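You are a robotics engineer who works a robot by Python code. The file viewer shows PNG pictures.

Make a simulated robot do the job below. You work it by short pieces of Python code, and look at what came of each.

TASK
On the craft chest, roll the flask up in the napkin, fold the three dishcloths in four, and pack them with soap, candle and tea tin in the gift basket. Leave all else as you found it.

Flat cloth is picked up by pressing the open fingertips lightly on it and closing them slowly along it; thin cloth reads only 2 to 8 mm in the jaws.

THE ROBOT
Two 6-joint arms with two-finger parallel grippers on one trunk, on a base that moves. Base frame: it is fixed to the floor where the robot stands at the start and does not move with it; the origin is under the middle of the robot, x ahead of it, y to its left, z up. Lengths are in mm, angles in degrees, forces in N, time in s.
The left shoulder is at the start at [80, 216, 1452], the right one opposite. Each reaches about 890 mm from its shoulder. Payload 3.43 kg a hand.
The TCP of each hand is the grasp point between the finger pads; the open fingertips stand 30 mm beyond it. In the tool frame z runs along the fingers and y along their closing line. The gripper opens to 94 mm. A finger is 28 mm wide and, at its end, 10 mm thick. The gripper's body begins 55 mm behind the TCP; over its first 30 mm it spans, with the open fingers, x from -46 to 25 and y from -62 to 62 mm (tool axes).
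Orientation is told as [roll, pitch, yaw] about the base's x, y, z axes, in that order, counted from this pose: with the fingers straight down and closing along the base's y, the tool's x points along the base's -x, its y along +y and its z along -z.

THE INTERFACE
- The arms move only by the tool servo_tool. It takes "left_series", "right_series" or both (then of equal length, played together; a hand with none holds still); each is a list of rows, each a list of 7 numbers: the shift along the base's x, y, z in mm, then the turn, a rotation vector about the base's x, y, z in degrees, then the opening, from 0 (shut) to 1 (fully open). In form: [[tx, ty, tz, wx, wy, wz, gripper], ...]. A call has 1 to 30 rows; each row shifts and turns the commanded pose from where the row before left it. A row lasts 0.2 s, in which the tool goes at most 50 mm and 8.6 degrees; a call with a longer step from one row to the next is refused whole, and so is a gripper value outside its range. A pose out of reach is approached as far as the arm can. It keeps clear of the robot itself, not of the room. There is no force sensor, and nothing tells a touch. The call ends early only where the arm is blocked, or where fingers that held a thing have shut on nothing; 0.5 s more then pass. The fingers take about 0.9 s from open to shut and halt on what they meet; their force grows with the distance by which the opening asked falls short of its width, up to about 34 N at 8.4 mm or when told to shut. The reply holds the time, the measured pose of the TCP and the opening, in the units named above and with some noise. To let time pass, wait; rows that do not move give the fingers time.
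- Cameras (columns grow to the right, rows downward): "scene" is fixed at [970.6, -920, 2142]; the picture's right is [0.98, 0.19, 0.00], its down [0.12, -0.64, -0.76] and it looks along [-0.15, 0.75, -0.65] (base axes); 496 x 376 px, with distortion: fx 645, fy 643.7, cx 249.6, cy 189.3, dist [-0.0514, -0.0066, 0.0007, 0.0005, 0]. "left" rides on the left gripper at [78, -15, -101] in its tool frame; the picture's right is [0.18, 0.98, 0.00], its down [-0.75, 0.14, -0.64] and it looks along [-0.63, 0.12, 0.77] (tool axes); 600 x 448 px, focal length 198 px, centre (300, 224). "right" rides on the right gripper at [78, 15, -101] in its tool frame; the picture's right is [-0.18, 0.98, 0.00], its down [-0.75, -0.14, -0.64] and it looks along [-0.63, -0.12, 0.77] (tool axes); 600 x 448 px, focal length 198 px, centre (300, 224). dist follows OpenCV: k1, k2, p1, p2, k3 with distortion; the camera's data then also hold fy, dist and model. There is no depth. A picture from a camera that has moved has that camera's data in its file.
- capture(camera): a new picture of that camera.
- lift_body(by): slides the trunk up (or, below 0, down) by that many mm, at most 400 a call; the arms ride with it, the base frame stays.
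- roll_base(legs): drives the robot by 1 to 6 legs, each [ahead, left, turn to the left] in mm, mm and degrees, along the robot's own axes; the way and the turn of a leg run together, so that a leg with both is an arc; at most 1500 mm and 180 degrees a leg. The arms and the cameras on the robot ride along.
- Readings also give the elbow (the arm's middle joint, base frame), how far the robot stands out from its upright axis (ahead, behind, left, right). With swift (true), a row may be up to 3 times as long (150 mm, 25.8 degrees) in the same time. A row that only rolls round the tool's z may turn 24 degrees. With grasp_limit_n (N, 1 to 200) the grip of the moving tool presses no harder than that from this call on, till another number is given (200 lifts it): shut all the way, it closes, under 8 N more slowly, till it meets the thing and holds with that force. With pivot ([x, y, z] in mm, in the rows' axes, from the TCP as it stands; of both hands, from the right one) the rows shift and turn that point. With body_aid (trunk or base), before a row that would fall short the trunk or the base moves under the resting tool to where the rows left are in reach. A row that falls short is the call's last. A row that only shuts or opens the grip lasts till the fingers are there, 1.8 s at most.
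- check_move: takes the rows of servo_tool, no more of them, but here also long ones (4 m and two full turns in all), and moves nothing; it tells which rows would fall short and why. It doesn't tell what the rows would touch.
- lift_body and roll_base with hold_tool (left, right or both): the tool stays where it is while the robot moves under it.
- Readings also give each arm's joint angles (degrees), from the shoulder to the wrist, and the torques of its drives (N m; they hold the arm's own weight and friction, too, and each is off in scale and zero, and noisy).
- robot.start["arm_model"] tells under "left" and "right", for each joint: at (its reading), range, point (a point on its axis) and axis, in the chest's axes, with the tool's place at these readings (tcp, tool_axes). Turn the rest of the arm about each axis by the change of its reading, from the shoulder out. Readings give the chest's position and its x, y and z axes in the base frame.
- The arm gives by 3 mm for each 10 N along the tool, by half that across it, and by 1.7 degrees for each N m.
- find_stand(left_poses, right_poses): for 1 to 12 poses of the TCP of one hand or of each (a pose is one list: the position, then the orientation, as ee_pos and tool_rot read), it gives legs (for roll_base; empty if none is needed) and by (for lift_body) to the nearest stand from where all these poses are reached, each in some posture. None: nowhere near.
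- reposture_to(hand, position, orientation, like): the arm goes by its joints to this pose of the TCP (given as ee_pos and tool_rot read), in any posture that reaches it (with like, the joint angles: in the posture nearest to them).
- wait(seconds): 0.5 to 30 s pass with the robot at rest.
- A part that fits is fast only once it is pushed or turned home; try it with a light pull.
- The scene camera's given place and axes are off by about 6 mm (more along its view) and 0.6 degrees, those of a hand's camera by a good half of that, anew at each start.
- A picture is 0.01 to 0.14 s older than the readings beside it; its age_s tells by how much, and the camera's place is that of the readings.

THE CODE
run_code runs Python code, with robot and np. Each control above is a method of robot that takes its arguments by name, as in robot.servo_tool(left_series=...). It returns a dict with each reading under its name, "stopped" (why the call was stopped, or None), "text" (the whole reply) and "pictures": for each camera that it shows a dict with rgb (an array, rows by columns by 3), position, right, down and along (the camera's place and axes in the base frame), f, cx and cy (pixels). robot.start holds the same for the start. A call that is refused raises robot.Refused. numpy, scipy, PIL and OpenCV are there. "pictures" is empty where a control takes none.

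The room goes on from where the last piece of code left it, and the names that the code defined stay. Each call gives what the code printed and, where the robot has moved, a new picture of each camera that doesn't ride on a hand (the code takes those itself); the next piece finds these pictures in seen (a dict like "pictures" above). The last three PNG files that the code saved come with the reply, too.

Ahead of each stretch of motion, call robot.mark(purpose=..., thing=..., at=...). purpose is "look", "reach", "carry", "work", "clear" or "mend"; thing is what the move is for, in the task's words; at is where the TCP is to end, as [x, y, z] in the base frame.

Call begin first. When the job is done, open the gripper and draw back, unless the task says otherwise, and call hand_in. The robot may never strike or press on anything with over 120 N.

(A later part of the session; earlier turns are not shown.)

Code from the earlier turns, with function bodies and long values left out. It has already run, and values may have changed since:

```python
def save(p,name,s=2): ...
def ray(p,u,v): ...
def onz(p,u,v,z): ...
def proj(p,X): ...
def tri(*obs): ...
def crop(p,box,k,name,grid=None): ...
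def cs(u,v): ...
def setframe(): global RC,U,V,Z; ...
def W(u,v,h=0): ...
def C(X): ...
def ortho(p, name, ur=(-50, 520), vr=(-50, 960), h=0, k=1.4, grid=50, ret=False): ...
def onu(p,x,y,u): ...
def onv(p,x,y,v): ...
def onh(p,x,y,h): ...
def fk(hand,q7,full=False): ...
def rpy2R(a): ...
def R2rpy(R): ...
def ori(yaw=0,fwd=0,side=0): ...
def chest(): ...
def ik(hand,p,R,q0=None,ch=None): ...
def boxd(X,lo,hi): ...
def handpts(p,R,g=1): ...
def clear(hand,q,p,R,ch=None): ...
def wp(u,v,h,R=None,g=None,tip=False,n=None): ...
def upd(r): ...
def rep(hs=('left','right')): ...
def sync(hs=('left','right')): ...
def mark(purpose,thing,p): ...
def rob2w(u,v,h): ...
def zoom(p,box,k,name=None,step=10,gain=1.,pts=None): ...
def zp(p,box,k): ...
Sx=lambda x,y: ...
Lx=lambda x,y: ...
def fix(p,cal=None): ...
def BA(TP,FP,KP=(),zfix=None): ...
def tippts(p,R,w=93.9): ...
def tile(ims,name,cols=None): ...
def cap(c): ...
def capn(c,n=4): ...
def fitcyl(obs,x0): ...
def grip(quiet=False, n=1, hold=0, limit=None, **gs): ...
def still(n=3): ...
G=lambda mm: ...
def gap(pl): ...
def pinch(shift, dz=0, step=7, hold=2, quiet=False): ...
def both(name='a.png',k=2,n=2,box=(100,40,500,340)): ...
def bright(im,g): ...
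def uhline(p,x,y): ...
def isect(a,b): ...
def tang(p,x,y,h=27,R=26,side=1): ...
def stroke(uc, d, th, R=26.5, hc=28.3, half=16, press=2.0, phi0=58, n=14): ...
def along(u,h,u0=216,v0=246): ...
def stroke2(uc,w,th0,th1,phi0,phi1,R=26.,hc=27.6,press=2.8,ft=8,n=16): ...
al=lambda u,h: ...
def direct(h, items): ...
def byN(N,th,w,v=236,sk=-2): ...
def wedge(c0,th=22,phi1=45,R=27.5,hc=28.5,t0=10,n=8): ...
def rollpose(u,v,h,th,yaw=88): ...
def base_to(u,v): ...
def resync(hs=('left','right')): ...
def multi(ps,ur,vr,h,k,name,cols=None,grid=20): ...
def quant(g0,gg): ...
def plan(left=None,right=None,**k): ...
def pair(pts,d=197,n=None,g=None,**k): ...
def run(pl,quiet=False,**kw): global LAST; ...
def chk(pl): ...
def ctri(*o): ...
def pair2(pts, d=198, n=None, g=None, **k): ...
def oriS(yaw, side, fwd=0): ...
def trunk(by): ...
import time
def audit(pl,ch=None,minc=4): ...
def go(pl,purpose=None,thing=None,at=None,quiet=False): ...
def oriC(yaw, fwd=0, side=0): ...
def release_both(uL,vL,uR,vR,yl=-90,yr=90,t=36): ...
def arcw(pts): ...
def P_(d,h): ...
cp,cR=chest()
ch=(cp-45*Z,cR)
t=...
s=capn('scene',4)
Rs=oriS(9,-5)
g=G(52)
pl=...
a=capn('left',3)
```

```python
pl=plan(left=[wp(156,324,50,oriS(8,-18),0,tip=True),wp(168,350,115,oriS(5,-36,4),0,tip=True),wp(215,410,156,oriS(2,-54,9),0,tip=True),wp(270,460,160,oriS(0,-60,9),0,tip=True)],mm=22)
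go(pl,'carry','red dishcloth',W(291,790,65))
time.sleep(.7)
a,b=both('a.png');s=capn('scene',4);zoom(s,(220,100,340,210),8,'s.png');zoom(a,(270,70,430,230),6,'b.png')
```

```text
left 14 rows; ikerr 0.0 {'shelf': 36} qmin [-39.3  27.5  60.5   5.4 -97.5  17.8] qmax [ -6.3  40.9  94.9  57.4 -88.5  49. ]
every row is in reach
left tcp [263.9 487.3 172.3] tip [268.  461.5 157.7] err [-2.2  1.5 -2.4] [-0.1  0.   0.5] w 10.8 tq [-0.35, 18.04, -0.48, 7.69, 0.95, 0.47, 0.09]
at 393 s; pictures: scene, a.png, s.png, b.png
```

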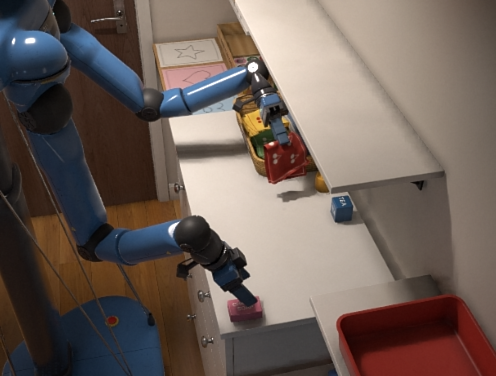

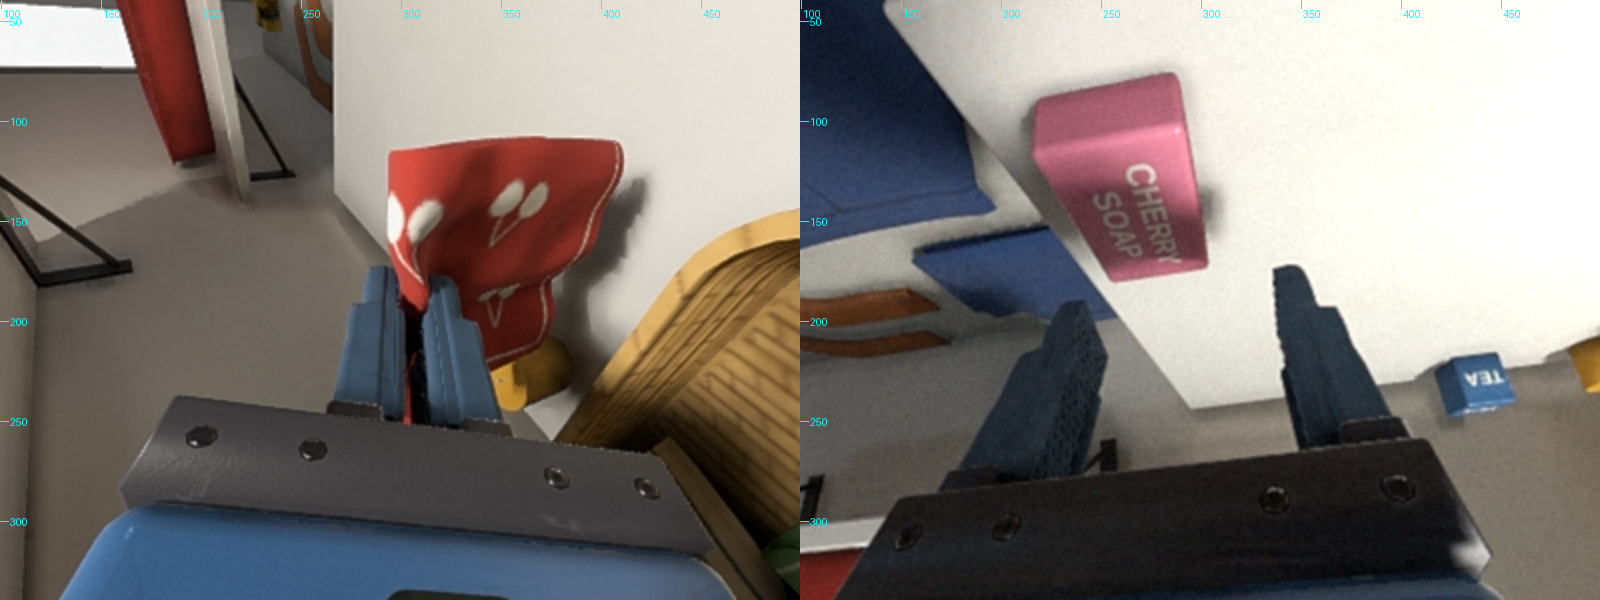

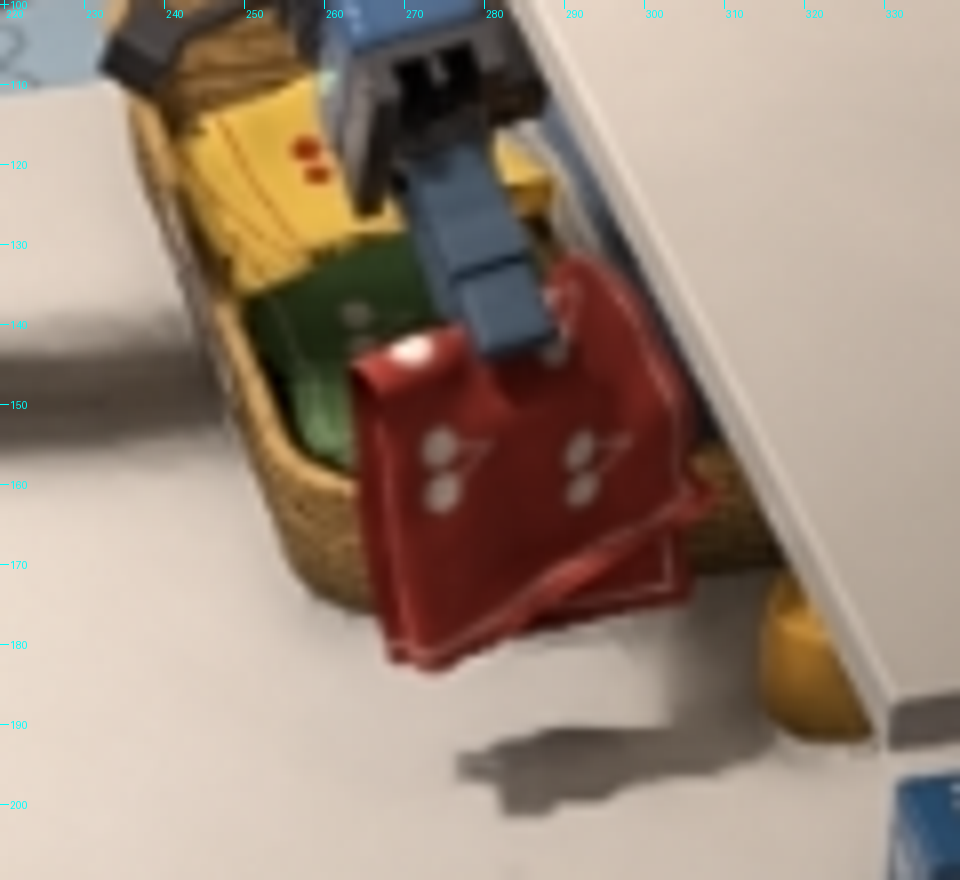

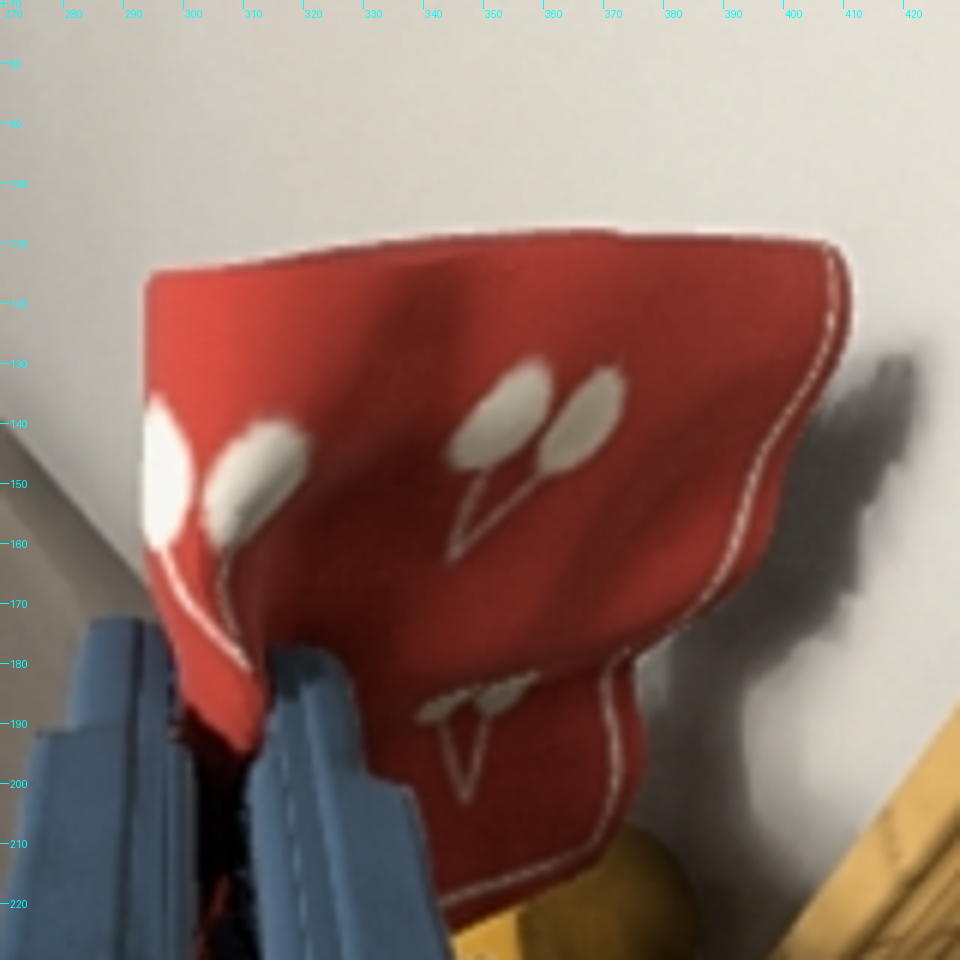

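```python
b=capn('right',8);s=capn('scene',8)
print(proj(b,np.array([W(270,455,100)])))
tile([zoom(b,(480,170,600,290),7,gain=1.8),zoom(s,(255,125,315,190),13,gain=1.6)],'b.png')
```

```text
[[608.7 244.6]]
at 393 s; pictures: b.png
```

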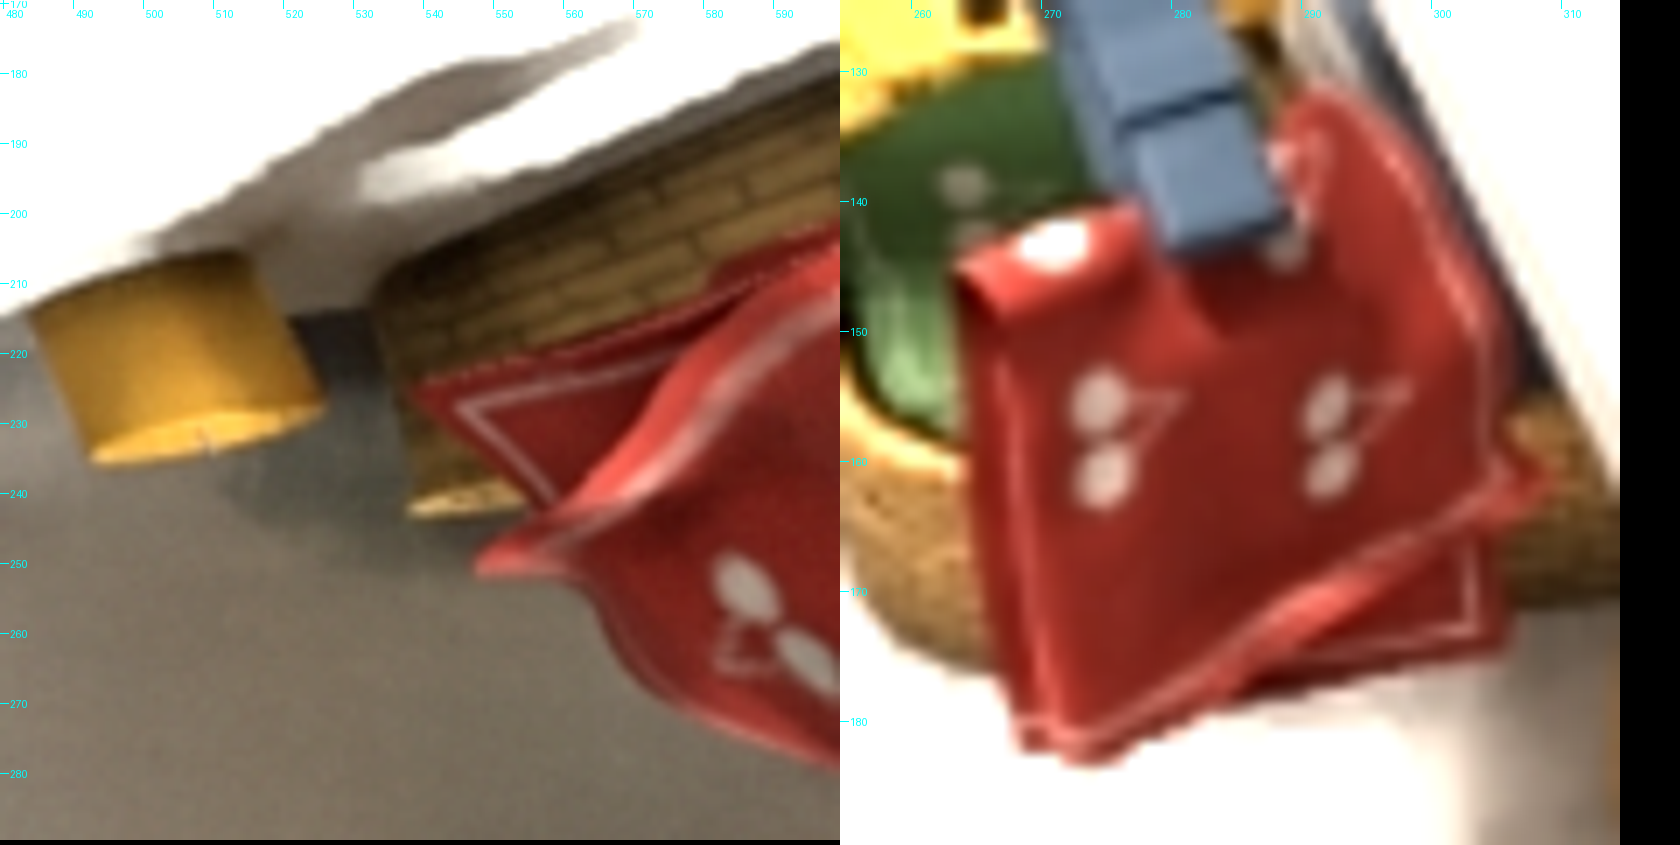

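```python
print('top',ctri((b,547,251.5),(s,308.5,161)));print('third',ctri((b,538,225),(s,305.5,175)))
print('near',ctri((a,411,115),(s,268,182)));print('spine near',ctri((a,294,114.5),(s,263.5,145)))
print([onu(a,368,214,u).round() for u in(320,330,340)])
```

```text
top (array([341.5, 451.2,  94.5]), [2.5, 2.5])
third (array([333.9, 449.8,  48.4]), [0.8, 0.8])
near (array([224.7, 447.3,  46.1]), [1.1, 1.1])
spine near (array([212.3, 458.5, 168.2]), [0.6, 0.6])
[array([320., 468.,  69.]), array([330., 462.,  59.]), array([340., 456.,  48.])]
at 393 s; pictures: none, as the robot has not moved
```

```python
way=[wp(286,530,162,oriS(0,-60,9),0,tip=True),wp(287,605,158,oriS(0,-58,10),0,tip=True),wp(287,650,141,oriS(0,-54,13),0,tip=True),wp(287,705,123,oriS(0,-47,18),0,tip=True),wp(287,752,100,oriS(0,-39,20),0,tip=True),wp(287,787,68,oriS(0,-32,17),0,tip=True),wp(287,800,46,oriS(0,-28,12),0,tip=True)]
t=plan(left=way,mm=20);print(audit(t),chk(t))
pl=plan(left=way[:4],mm=16);print(audit(pl))
```

```text
left 20 rows; ikerr 0.0 {'shelf': 37, 'shelf3': -1} qmin [  -5.3   33.7   65.7   30.9 -100.4  -12.5] qmax [ 19.8  38.3  77.8  60.1 -89.3  17.2]
every row is in reach
False True
left 17 rows; ikerr 0.0 {'shelf': 37, 'shelf3': 39} qmin [  -5.5   34.2   73.7   51.2 -100.3   -1.1] qmax [ 16.3  37.   77.5  60.1 -89.2  17.3]
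True
at 393 s; pictures: scene
```

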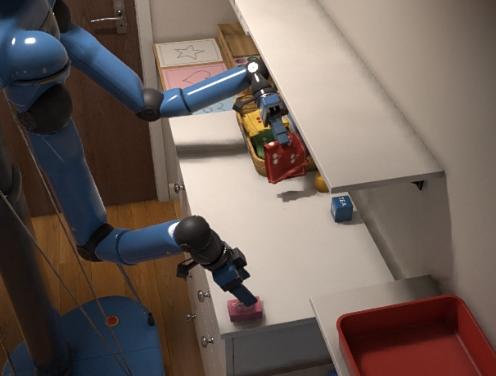

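```python
way=[wp(286,530,162,oriS(0,-60,9),0,tip=True),wp(287,605,158,oriS(0,-58,10),0,tip=True),wp(287,650,141,oriS(0,-53,14),0,tip=True),wp(287,705,122,oriS(0,-43,20),0,tip=True),wp(287,752,98,oriS(0,-33,21),0,tip=True),wp(287,787,68,oriS(0,-25,18),0,tip=True),wp(287,800,46,oriS(0,-21,13),0,tip=True)]
t=plan(left=way,mm=20);print(audit(t),chk(t))
```

```text
left 19 rows; ikerr 0.0 {'shelf': 36, 'shelf3': 24} qmin [ -5.2  32.4  71.3  24.2 -99.9 -10.9] qmax [ 17.5  37.   82.1  60.1 -89.3  17.2]
every row is in reach
True True
at 393 s; pictures: scene
```

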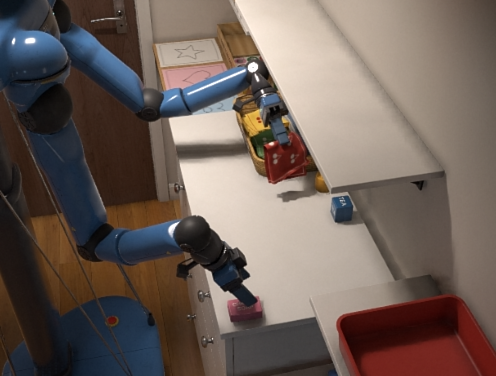

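```python
go(plan(left=way[:4],mm=16))
a=capn('left',3);s=capn('scene',4);zoom(s,(210,70,330,180),8,'s.png',gain=1.3);zoom(a,(230,70,470,270),5,'b.png')
```

```text
left 17 rows; ikerr 0.0 {'shelf': 37, 'shelf3': 53} qmin [ -5.5  32.7  73.6  47.3 -99.9  -0.5] qmax [ 15.3  37.   81.5  60.1 -89.2  17.3]
every row is in reach
left tcp [276.  727.  139.7] tip [285.3 707.  119.3] err [-1.7  1.9 -2.6] [0.1 0.1 0.2] w 10.8 tq [-0.08, 17.77, -0.56, 7.06, 0.91, 0.39, 0.04]
at 397 s; pictures: scene, s.png, b.png
```

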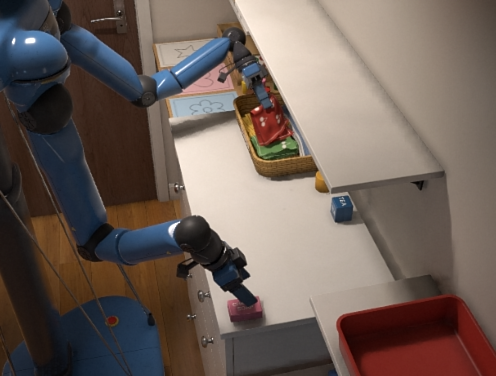

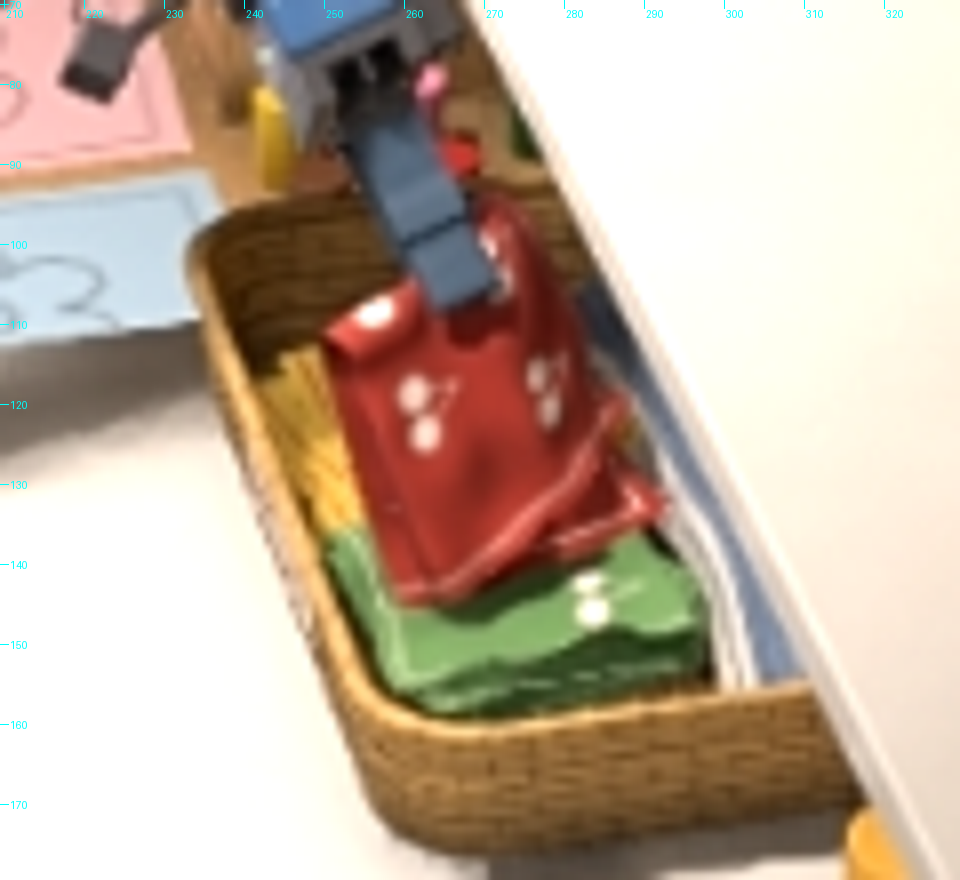

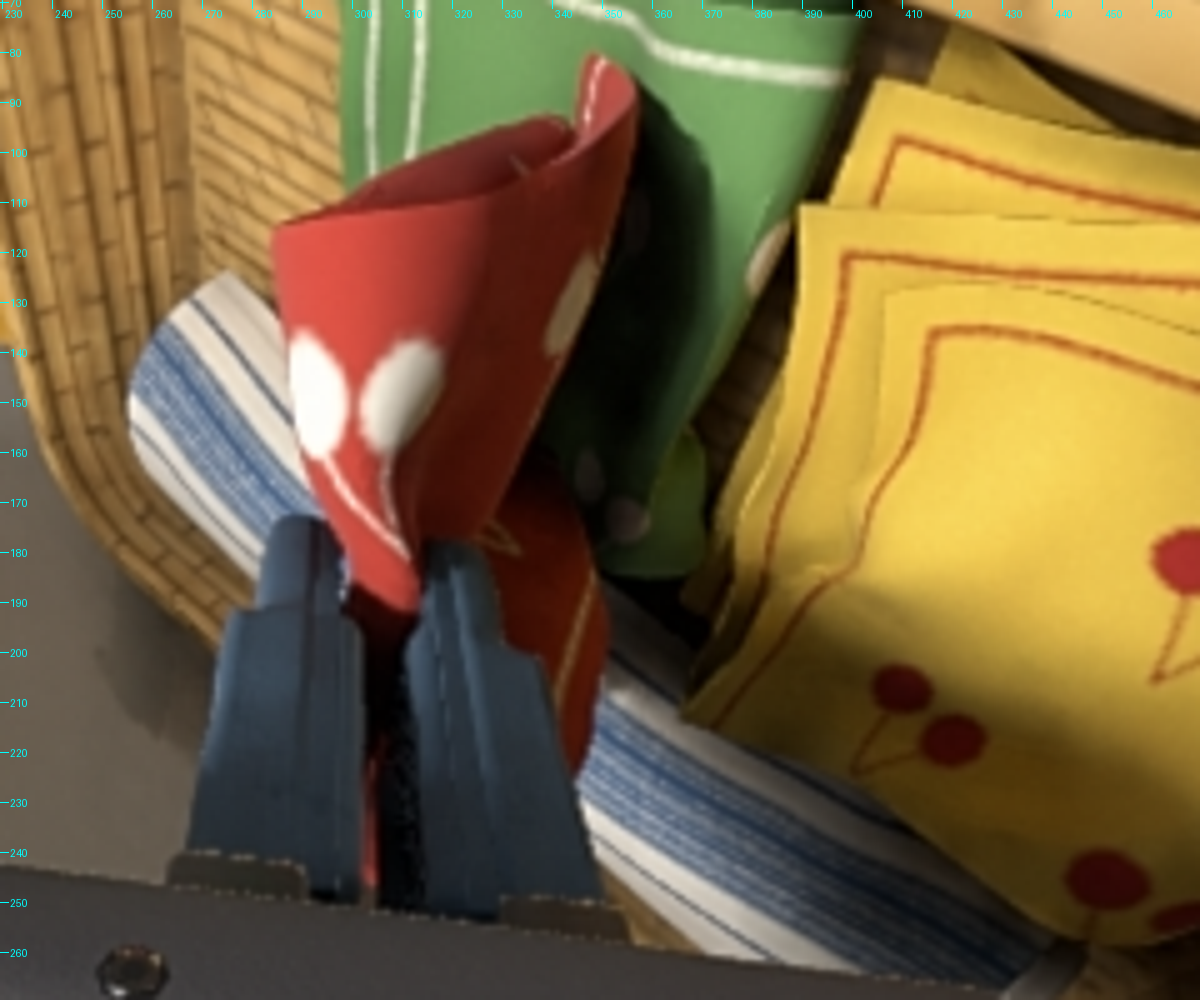

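```python
print(ctri((a,349,80),(s,259,145)))
way2=[wp(285,752,99,oriS(0,-33,20),0,tip=True),wp(284,787,70,oriS(0,-25,17),0,tip=True),wp(284,800,50,oriS(0,-21,12),0,tip=True)]
go(plan(left=way2,mm=12))
a=capn('left',3);s=capn('scene',4);zoom(s,(210,70,330,180),8,'s.png',gain=1.3);zoom(a,(150,50,430,270),4,'b.png')
```

```text
(array([250. , 661. ,  16.9]), [0.6, 0.6])
left 11 rows; ikerr 0.0 {'shelf': 35, 'shelf3': 24} qmin [  15.5   32.8   71.6   24.  -101.4  -10.4] qmax [ 17.5  36.6  82.   46.3 -99.7  -0.9]
every row is in reach
left tcp [275.7 812.3  74.9] tip [282.  801.7  47.6] err [-2.2  1.6 -2.5] [-0.1 -0.2  0.4] w 10.5 tq [-0.03, 17.89, -0.5, 7.67, 0.53, 0.21, 0.07]
at 400 s; pictures: scene, s.png, b.png
```

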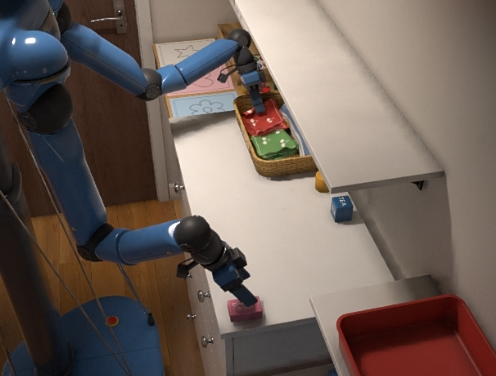

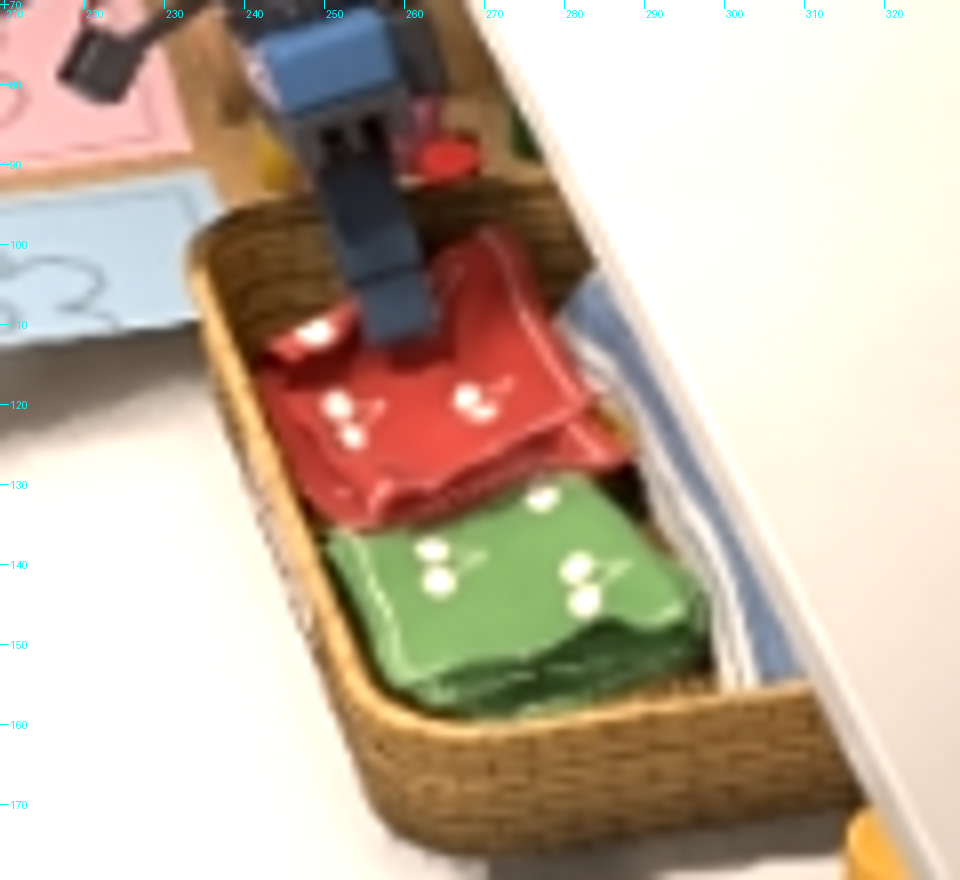

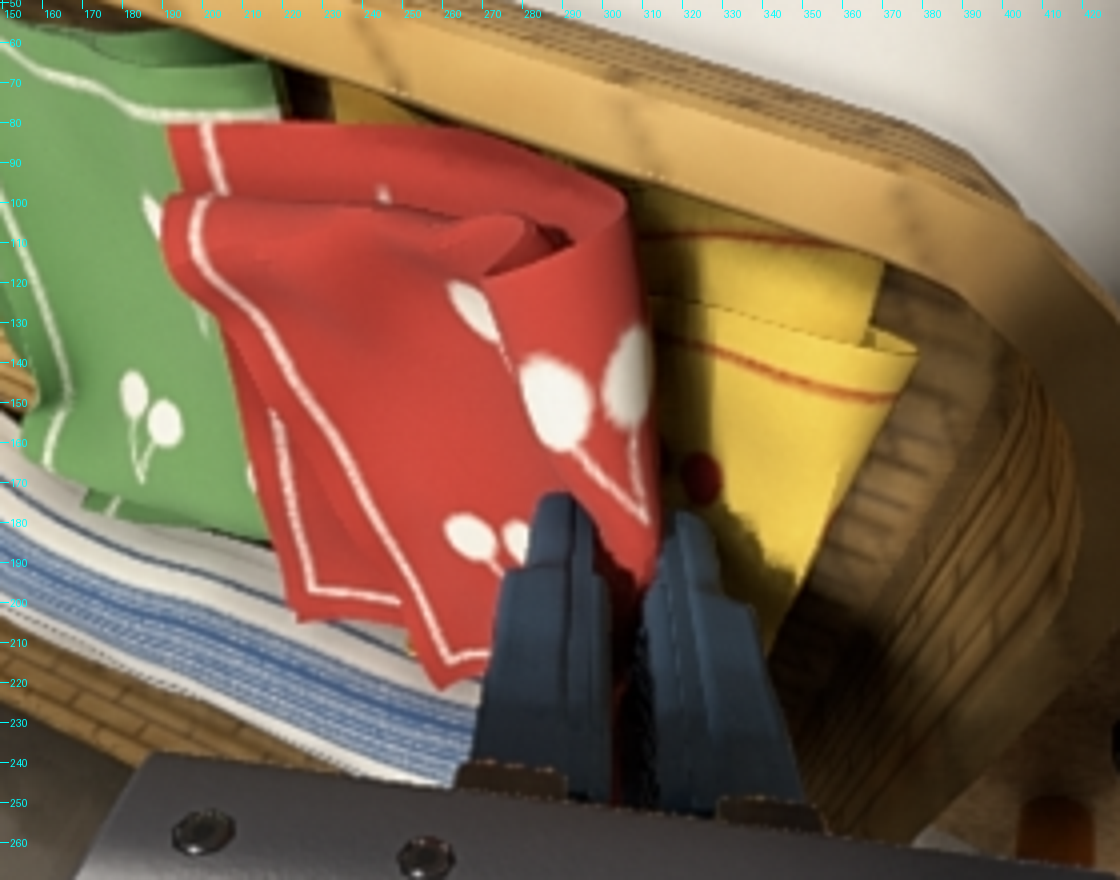

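```python
Rq=oriS(0,-21,12);g=G(27)
pl=direct('left',[(W(284,800,50),Rq,g),(W(284,800,51),Rq,g),(W(284,800,51),Rq,g),(W(284,800,51),Rq,g),(W(283,808,52),oriS(0,-19,12),g),(W(282,816,53),oriS(0,-16,12),g),(W(282,823,57),oriS(0,-13,13),g),(W(282,826,70),oriS(0,-11,15),g),(W(282,824,86),oriS(0,-10,19),g)])
go(pl,'clear','red dishcloth',W(272,830,114))
a=capn('left',3);s=capn('scene',4);zoom(s,(210,70,330,180),8,'s.png',gain=1.3);zoom(a,(130,20,410,240),4,'b.png')
```

```text
left 9 rows; ikerr 0.0 {'shelf': 15, 'shelf3': 24} qmin [  15.7   32.9   71.6   14.9 -102.7  -11.2] qmax [  16.9   36.6   85.7   24.  -101.4  -10.3]
every row is in reach
left tcp [269.8 830.6 112.4] tip [279.5 825.4  84.5] err [-2.5  1.4 -1.5] [-0.1 -0.   0.1] w 26.7 tq [-0.46, 16.19, -0.52, 7.28, 0.28, 0.47, 0.04]
at 403 s; pictures: scene, s.png, b.png
```

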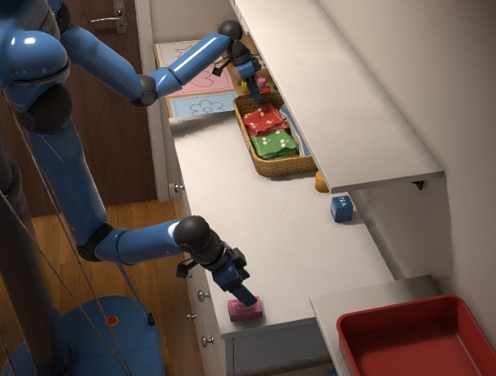

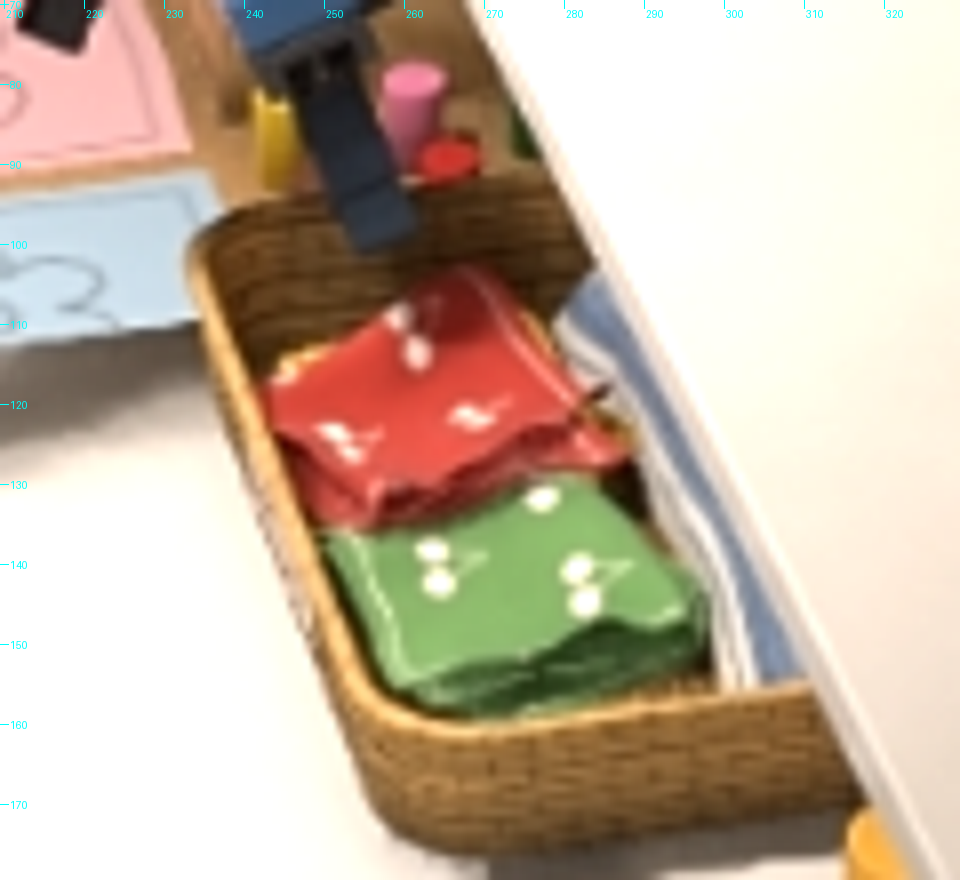

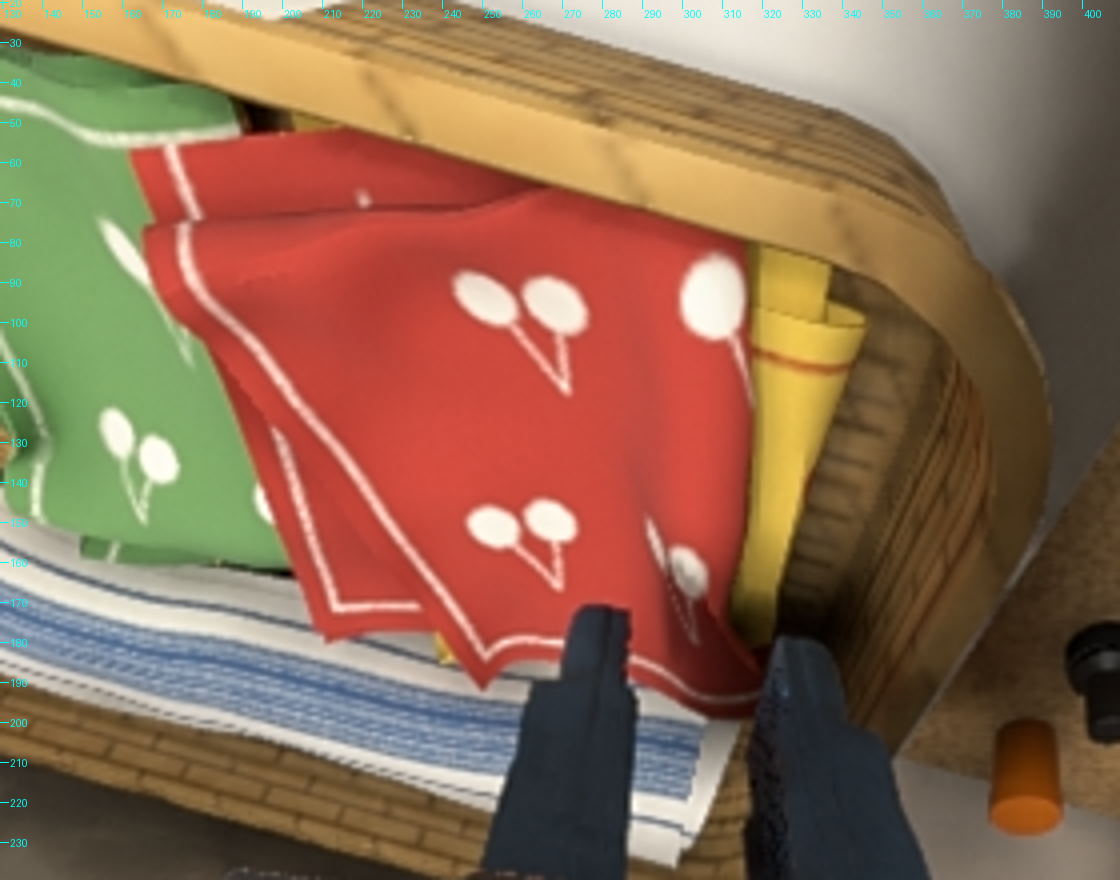

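```python
a=capn('left',6);s=capn('scene',10)
for nm,pa,ps in(('top far',(250,191.5),(285.5,117.7)),('3rd far',(211,179.5),(288,127.3)),('top near',(165,77),(256,133.5)),('low near',(162,56.5),(254,136)),('spine far',(316,199),(268.5,102.5))):
    print(nm,ctri((a,*pa),(s,*ps)))
zoom(s,(236,96,296,142),18,'s.png',gain=1.4);multi([a],(200,400),(660,880),40,5,'m.png',grid=10)
```

```text
top far (array([360.4, 759.7,  36.8]), [0.5, 0.5])
3rd far (array([356.3, 709.7,  36. ]), [2.7, 2.7])
top near (array([249.7, 698.4,  34.9]), [1.2, 1.2])
low near (array([241.3, 695.8,  27.5]), [0.4, 0.4])
spine far (array([324. , 839.4,  49.6]), [0.3, 0.3])
[array([162., 830., 185.])]
at 403 s; pictures: s.png, m.png
```

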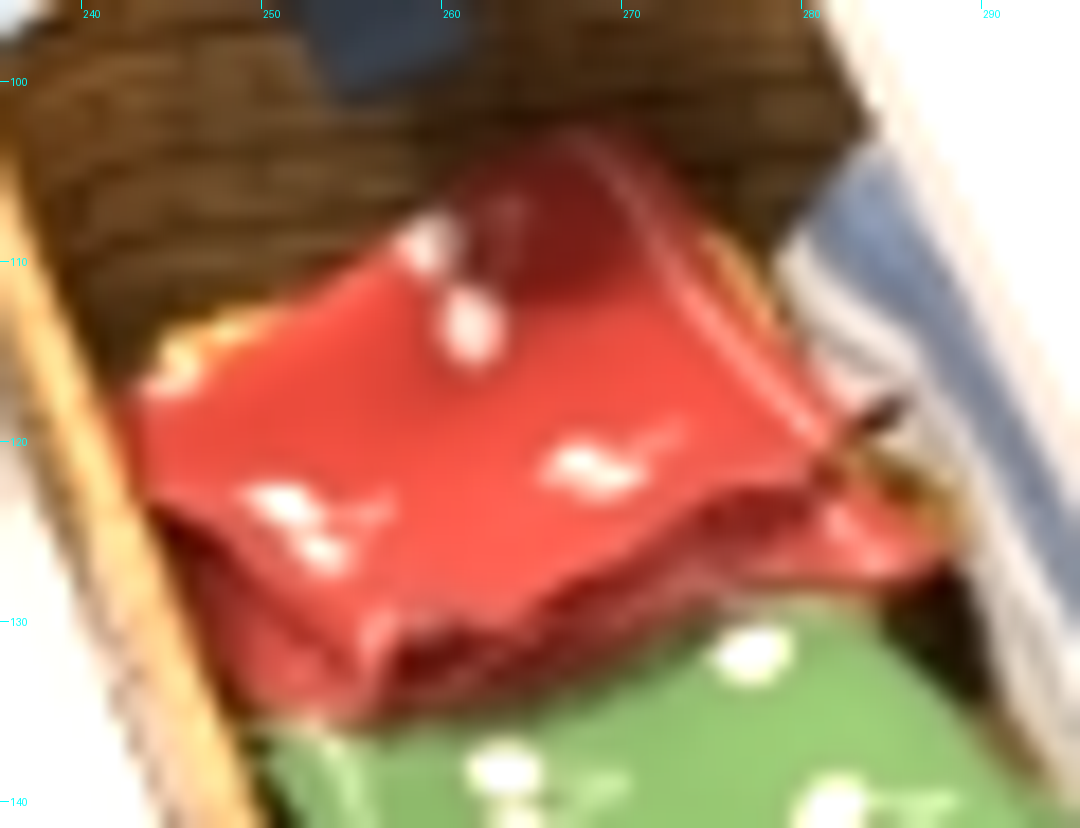

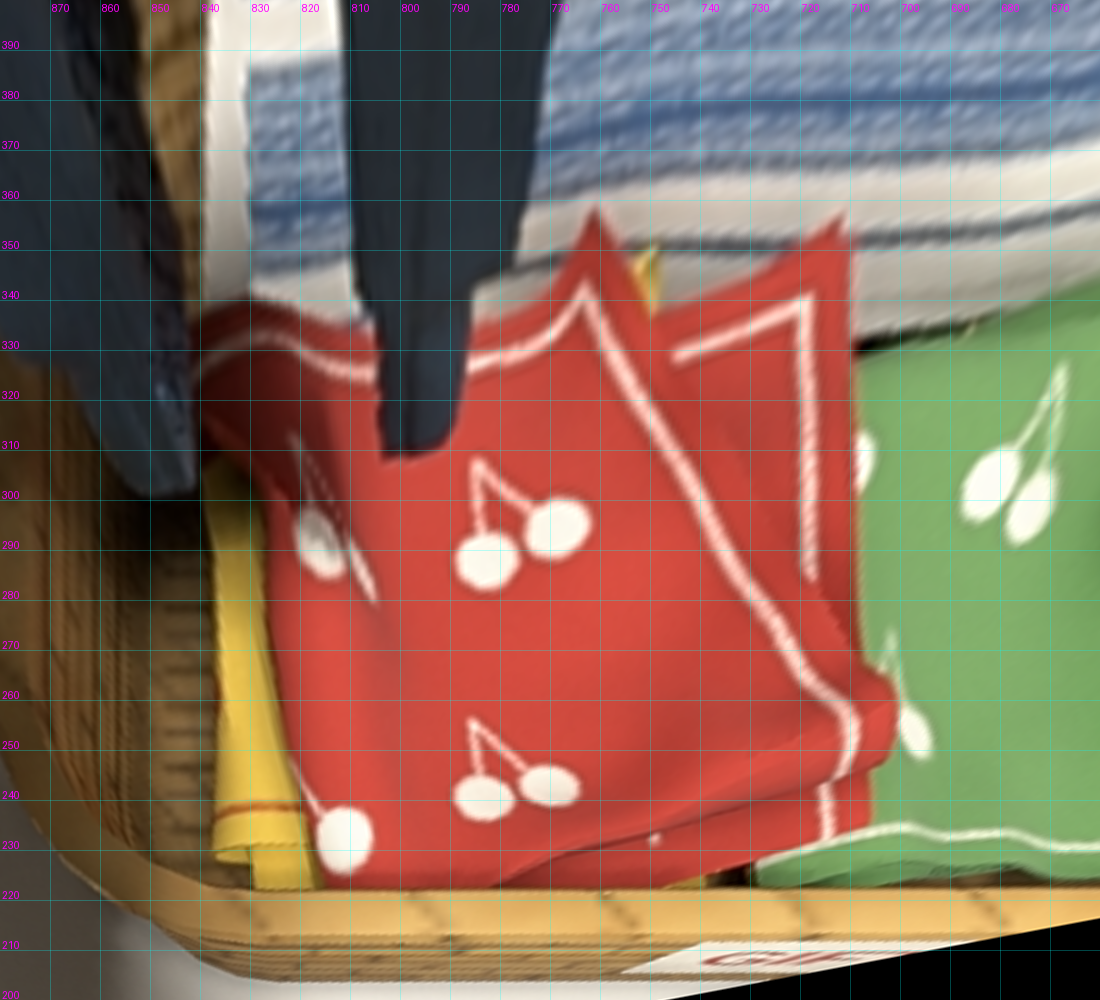

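```python
Ra=oriS(18,0,9)
pl=plan(left=[wp(305,790,76,oriS(8,-4,17),G(10),tip=True),wp(326,766,52,Ra,0,tip=True),wp(327,764,31,Ra,0,tip=True)],mm=13)
t=plan(left=[wp(305,790,76,oriS(8,-4,17),G(10),tip=True),wp(326,766,52,Ra,0,tip=True),wp(327,764,31,Ra,0,tip=True),wp(324,727,31,oriS(0,0,9),0,tip=True),wp(320,725,70,oriS(0,0,20),0,tip=True)],mm=13)
print(audit(t),chk(t))
```

```text
left 16 rows; ikerr 0.0 {'shelf': 13, 'shelf3': 49} qmin [   0.3   33.1   59.8   -2.3 -101.9   -8.7] qmax [ 14.6  43.5  85.4  13.4 -93.9  14.7]
every row is in reach
True True
at 403 s; pictures: scene
```

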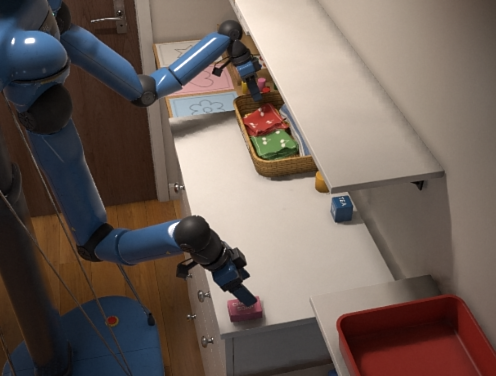

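```python
go(pl,'mend','red dishcloth',W(318,728,60))
a=capn('left',3);s=capn('scene',6);zoom(s,(230,86,300,146),14,'s.png',gain=1.4);zoom(a,(200,50,440,250),5,'b.png',gain=1.2)
```

```text
left 10 rows; ikerr 0.0 {'shelf': 13, 'shelf3': 49} qmin [   3.    33.1   59.5   -2.3 -101.9   -8.7] qmax [ 14.6  43.5  85.4  13.4 -93.9  14.8]
every row is in reach
left tcp [320.6 764.2  58.6] tip [325.2 765.7  29. ] err [-2.   1.6 -2. ] [ 0.  -0.4  0.1] w 0.0 tq [0.31, 19.38, -0.54, 7.72, 0.12, 0.19, -0.03]
at 405 s; pictures: scene, s.png, b.png
```

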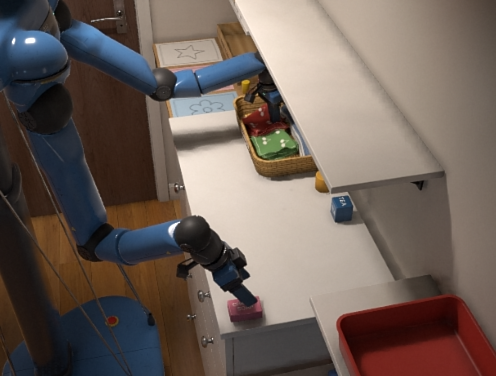

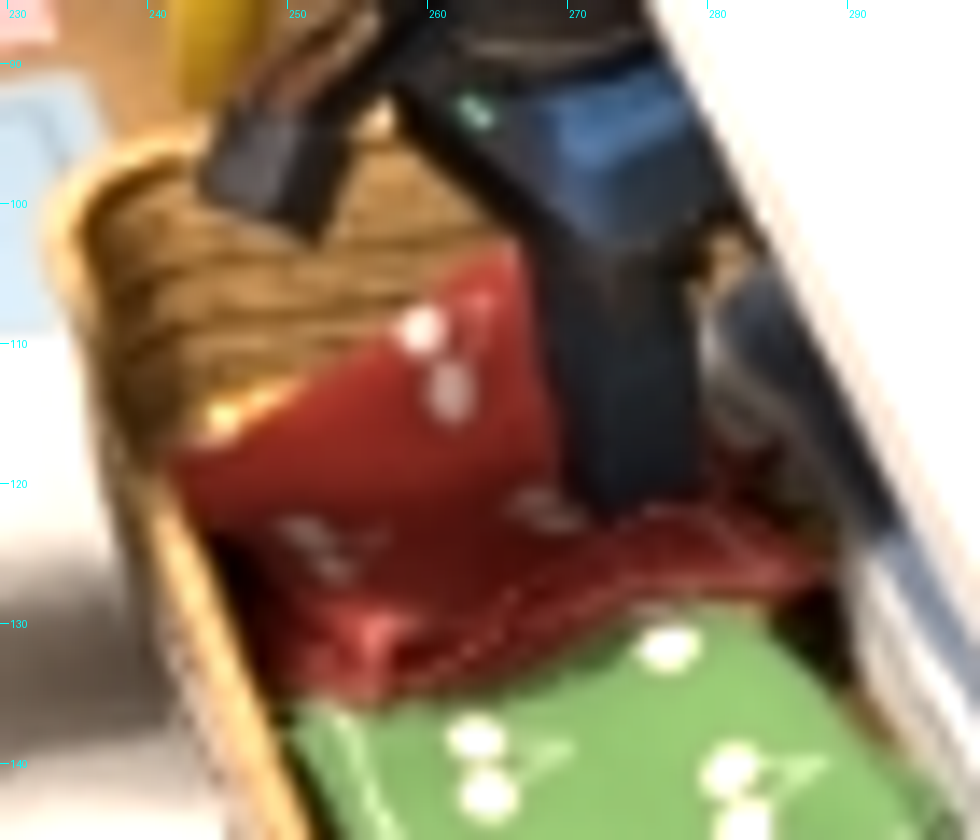

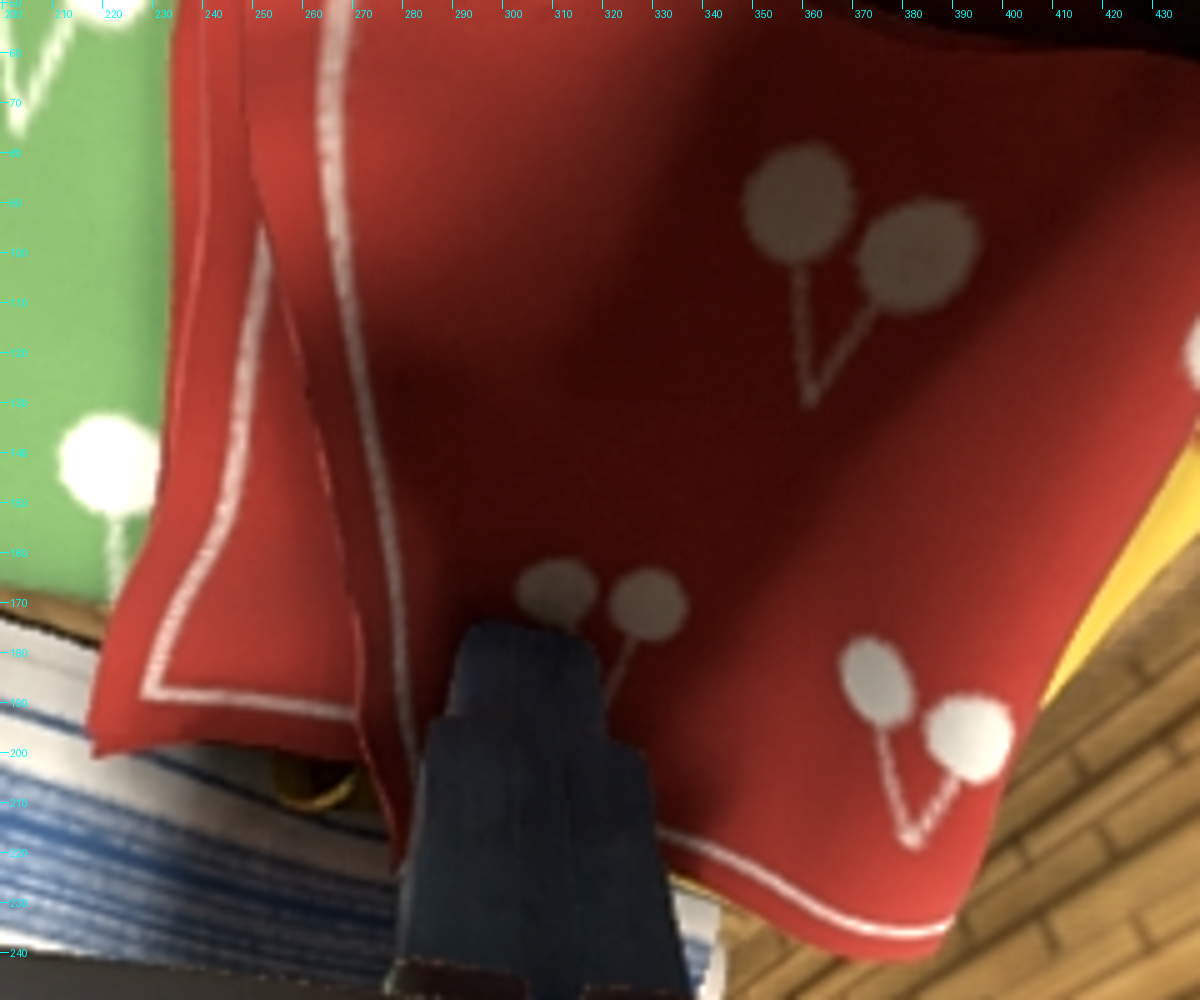

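```python
a0=a
go(plan(left=[wp(325,746,30,oriS(9,0,9),0,tip=True)],mm=6))
a=capn('left',3);s=capn('scene',6);zoom(s,(230,86,300,146),14,'s.png',gain=1.4);multi([a0,a],(220,390),(670,860),32,4,'m.png',cols=2,grid=10)
```

```text
left 4 rows; ikerr 0.0 {'shelf': 54} qmin [  1.8  42.2  60.   -2.1 -94.3   7.2] qmax [  2.8  42.9  61.1  -1.1 -94.1  13.5]
every row is in reach
left tcp [318.  746.4  57.4] tip [322.8 747.2  27.8] err [-2.4  1.1 -2.2] [ 0.2 -0.4  0.1] w 0.0 tq [-0.2, 19.27, -0.51, 7.75, 0.18, 0.26, -0.02]
[array([236., 720., 147.]), array([228., 716., 146.])]
at 406 s; pictures: scene, s.png, m.png
```

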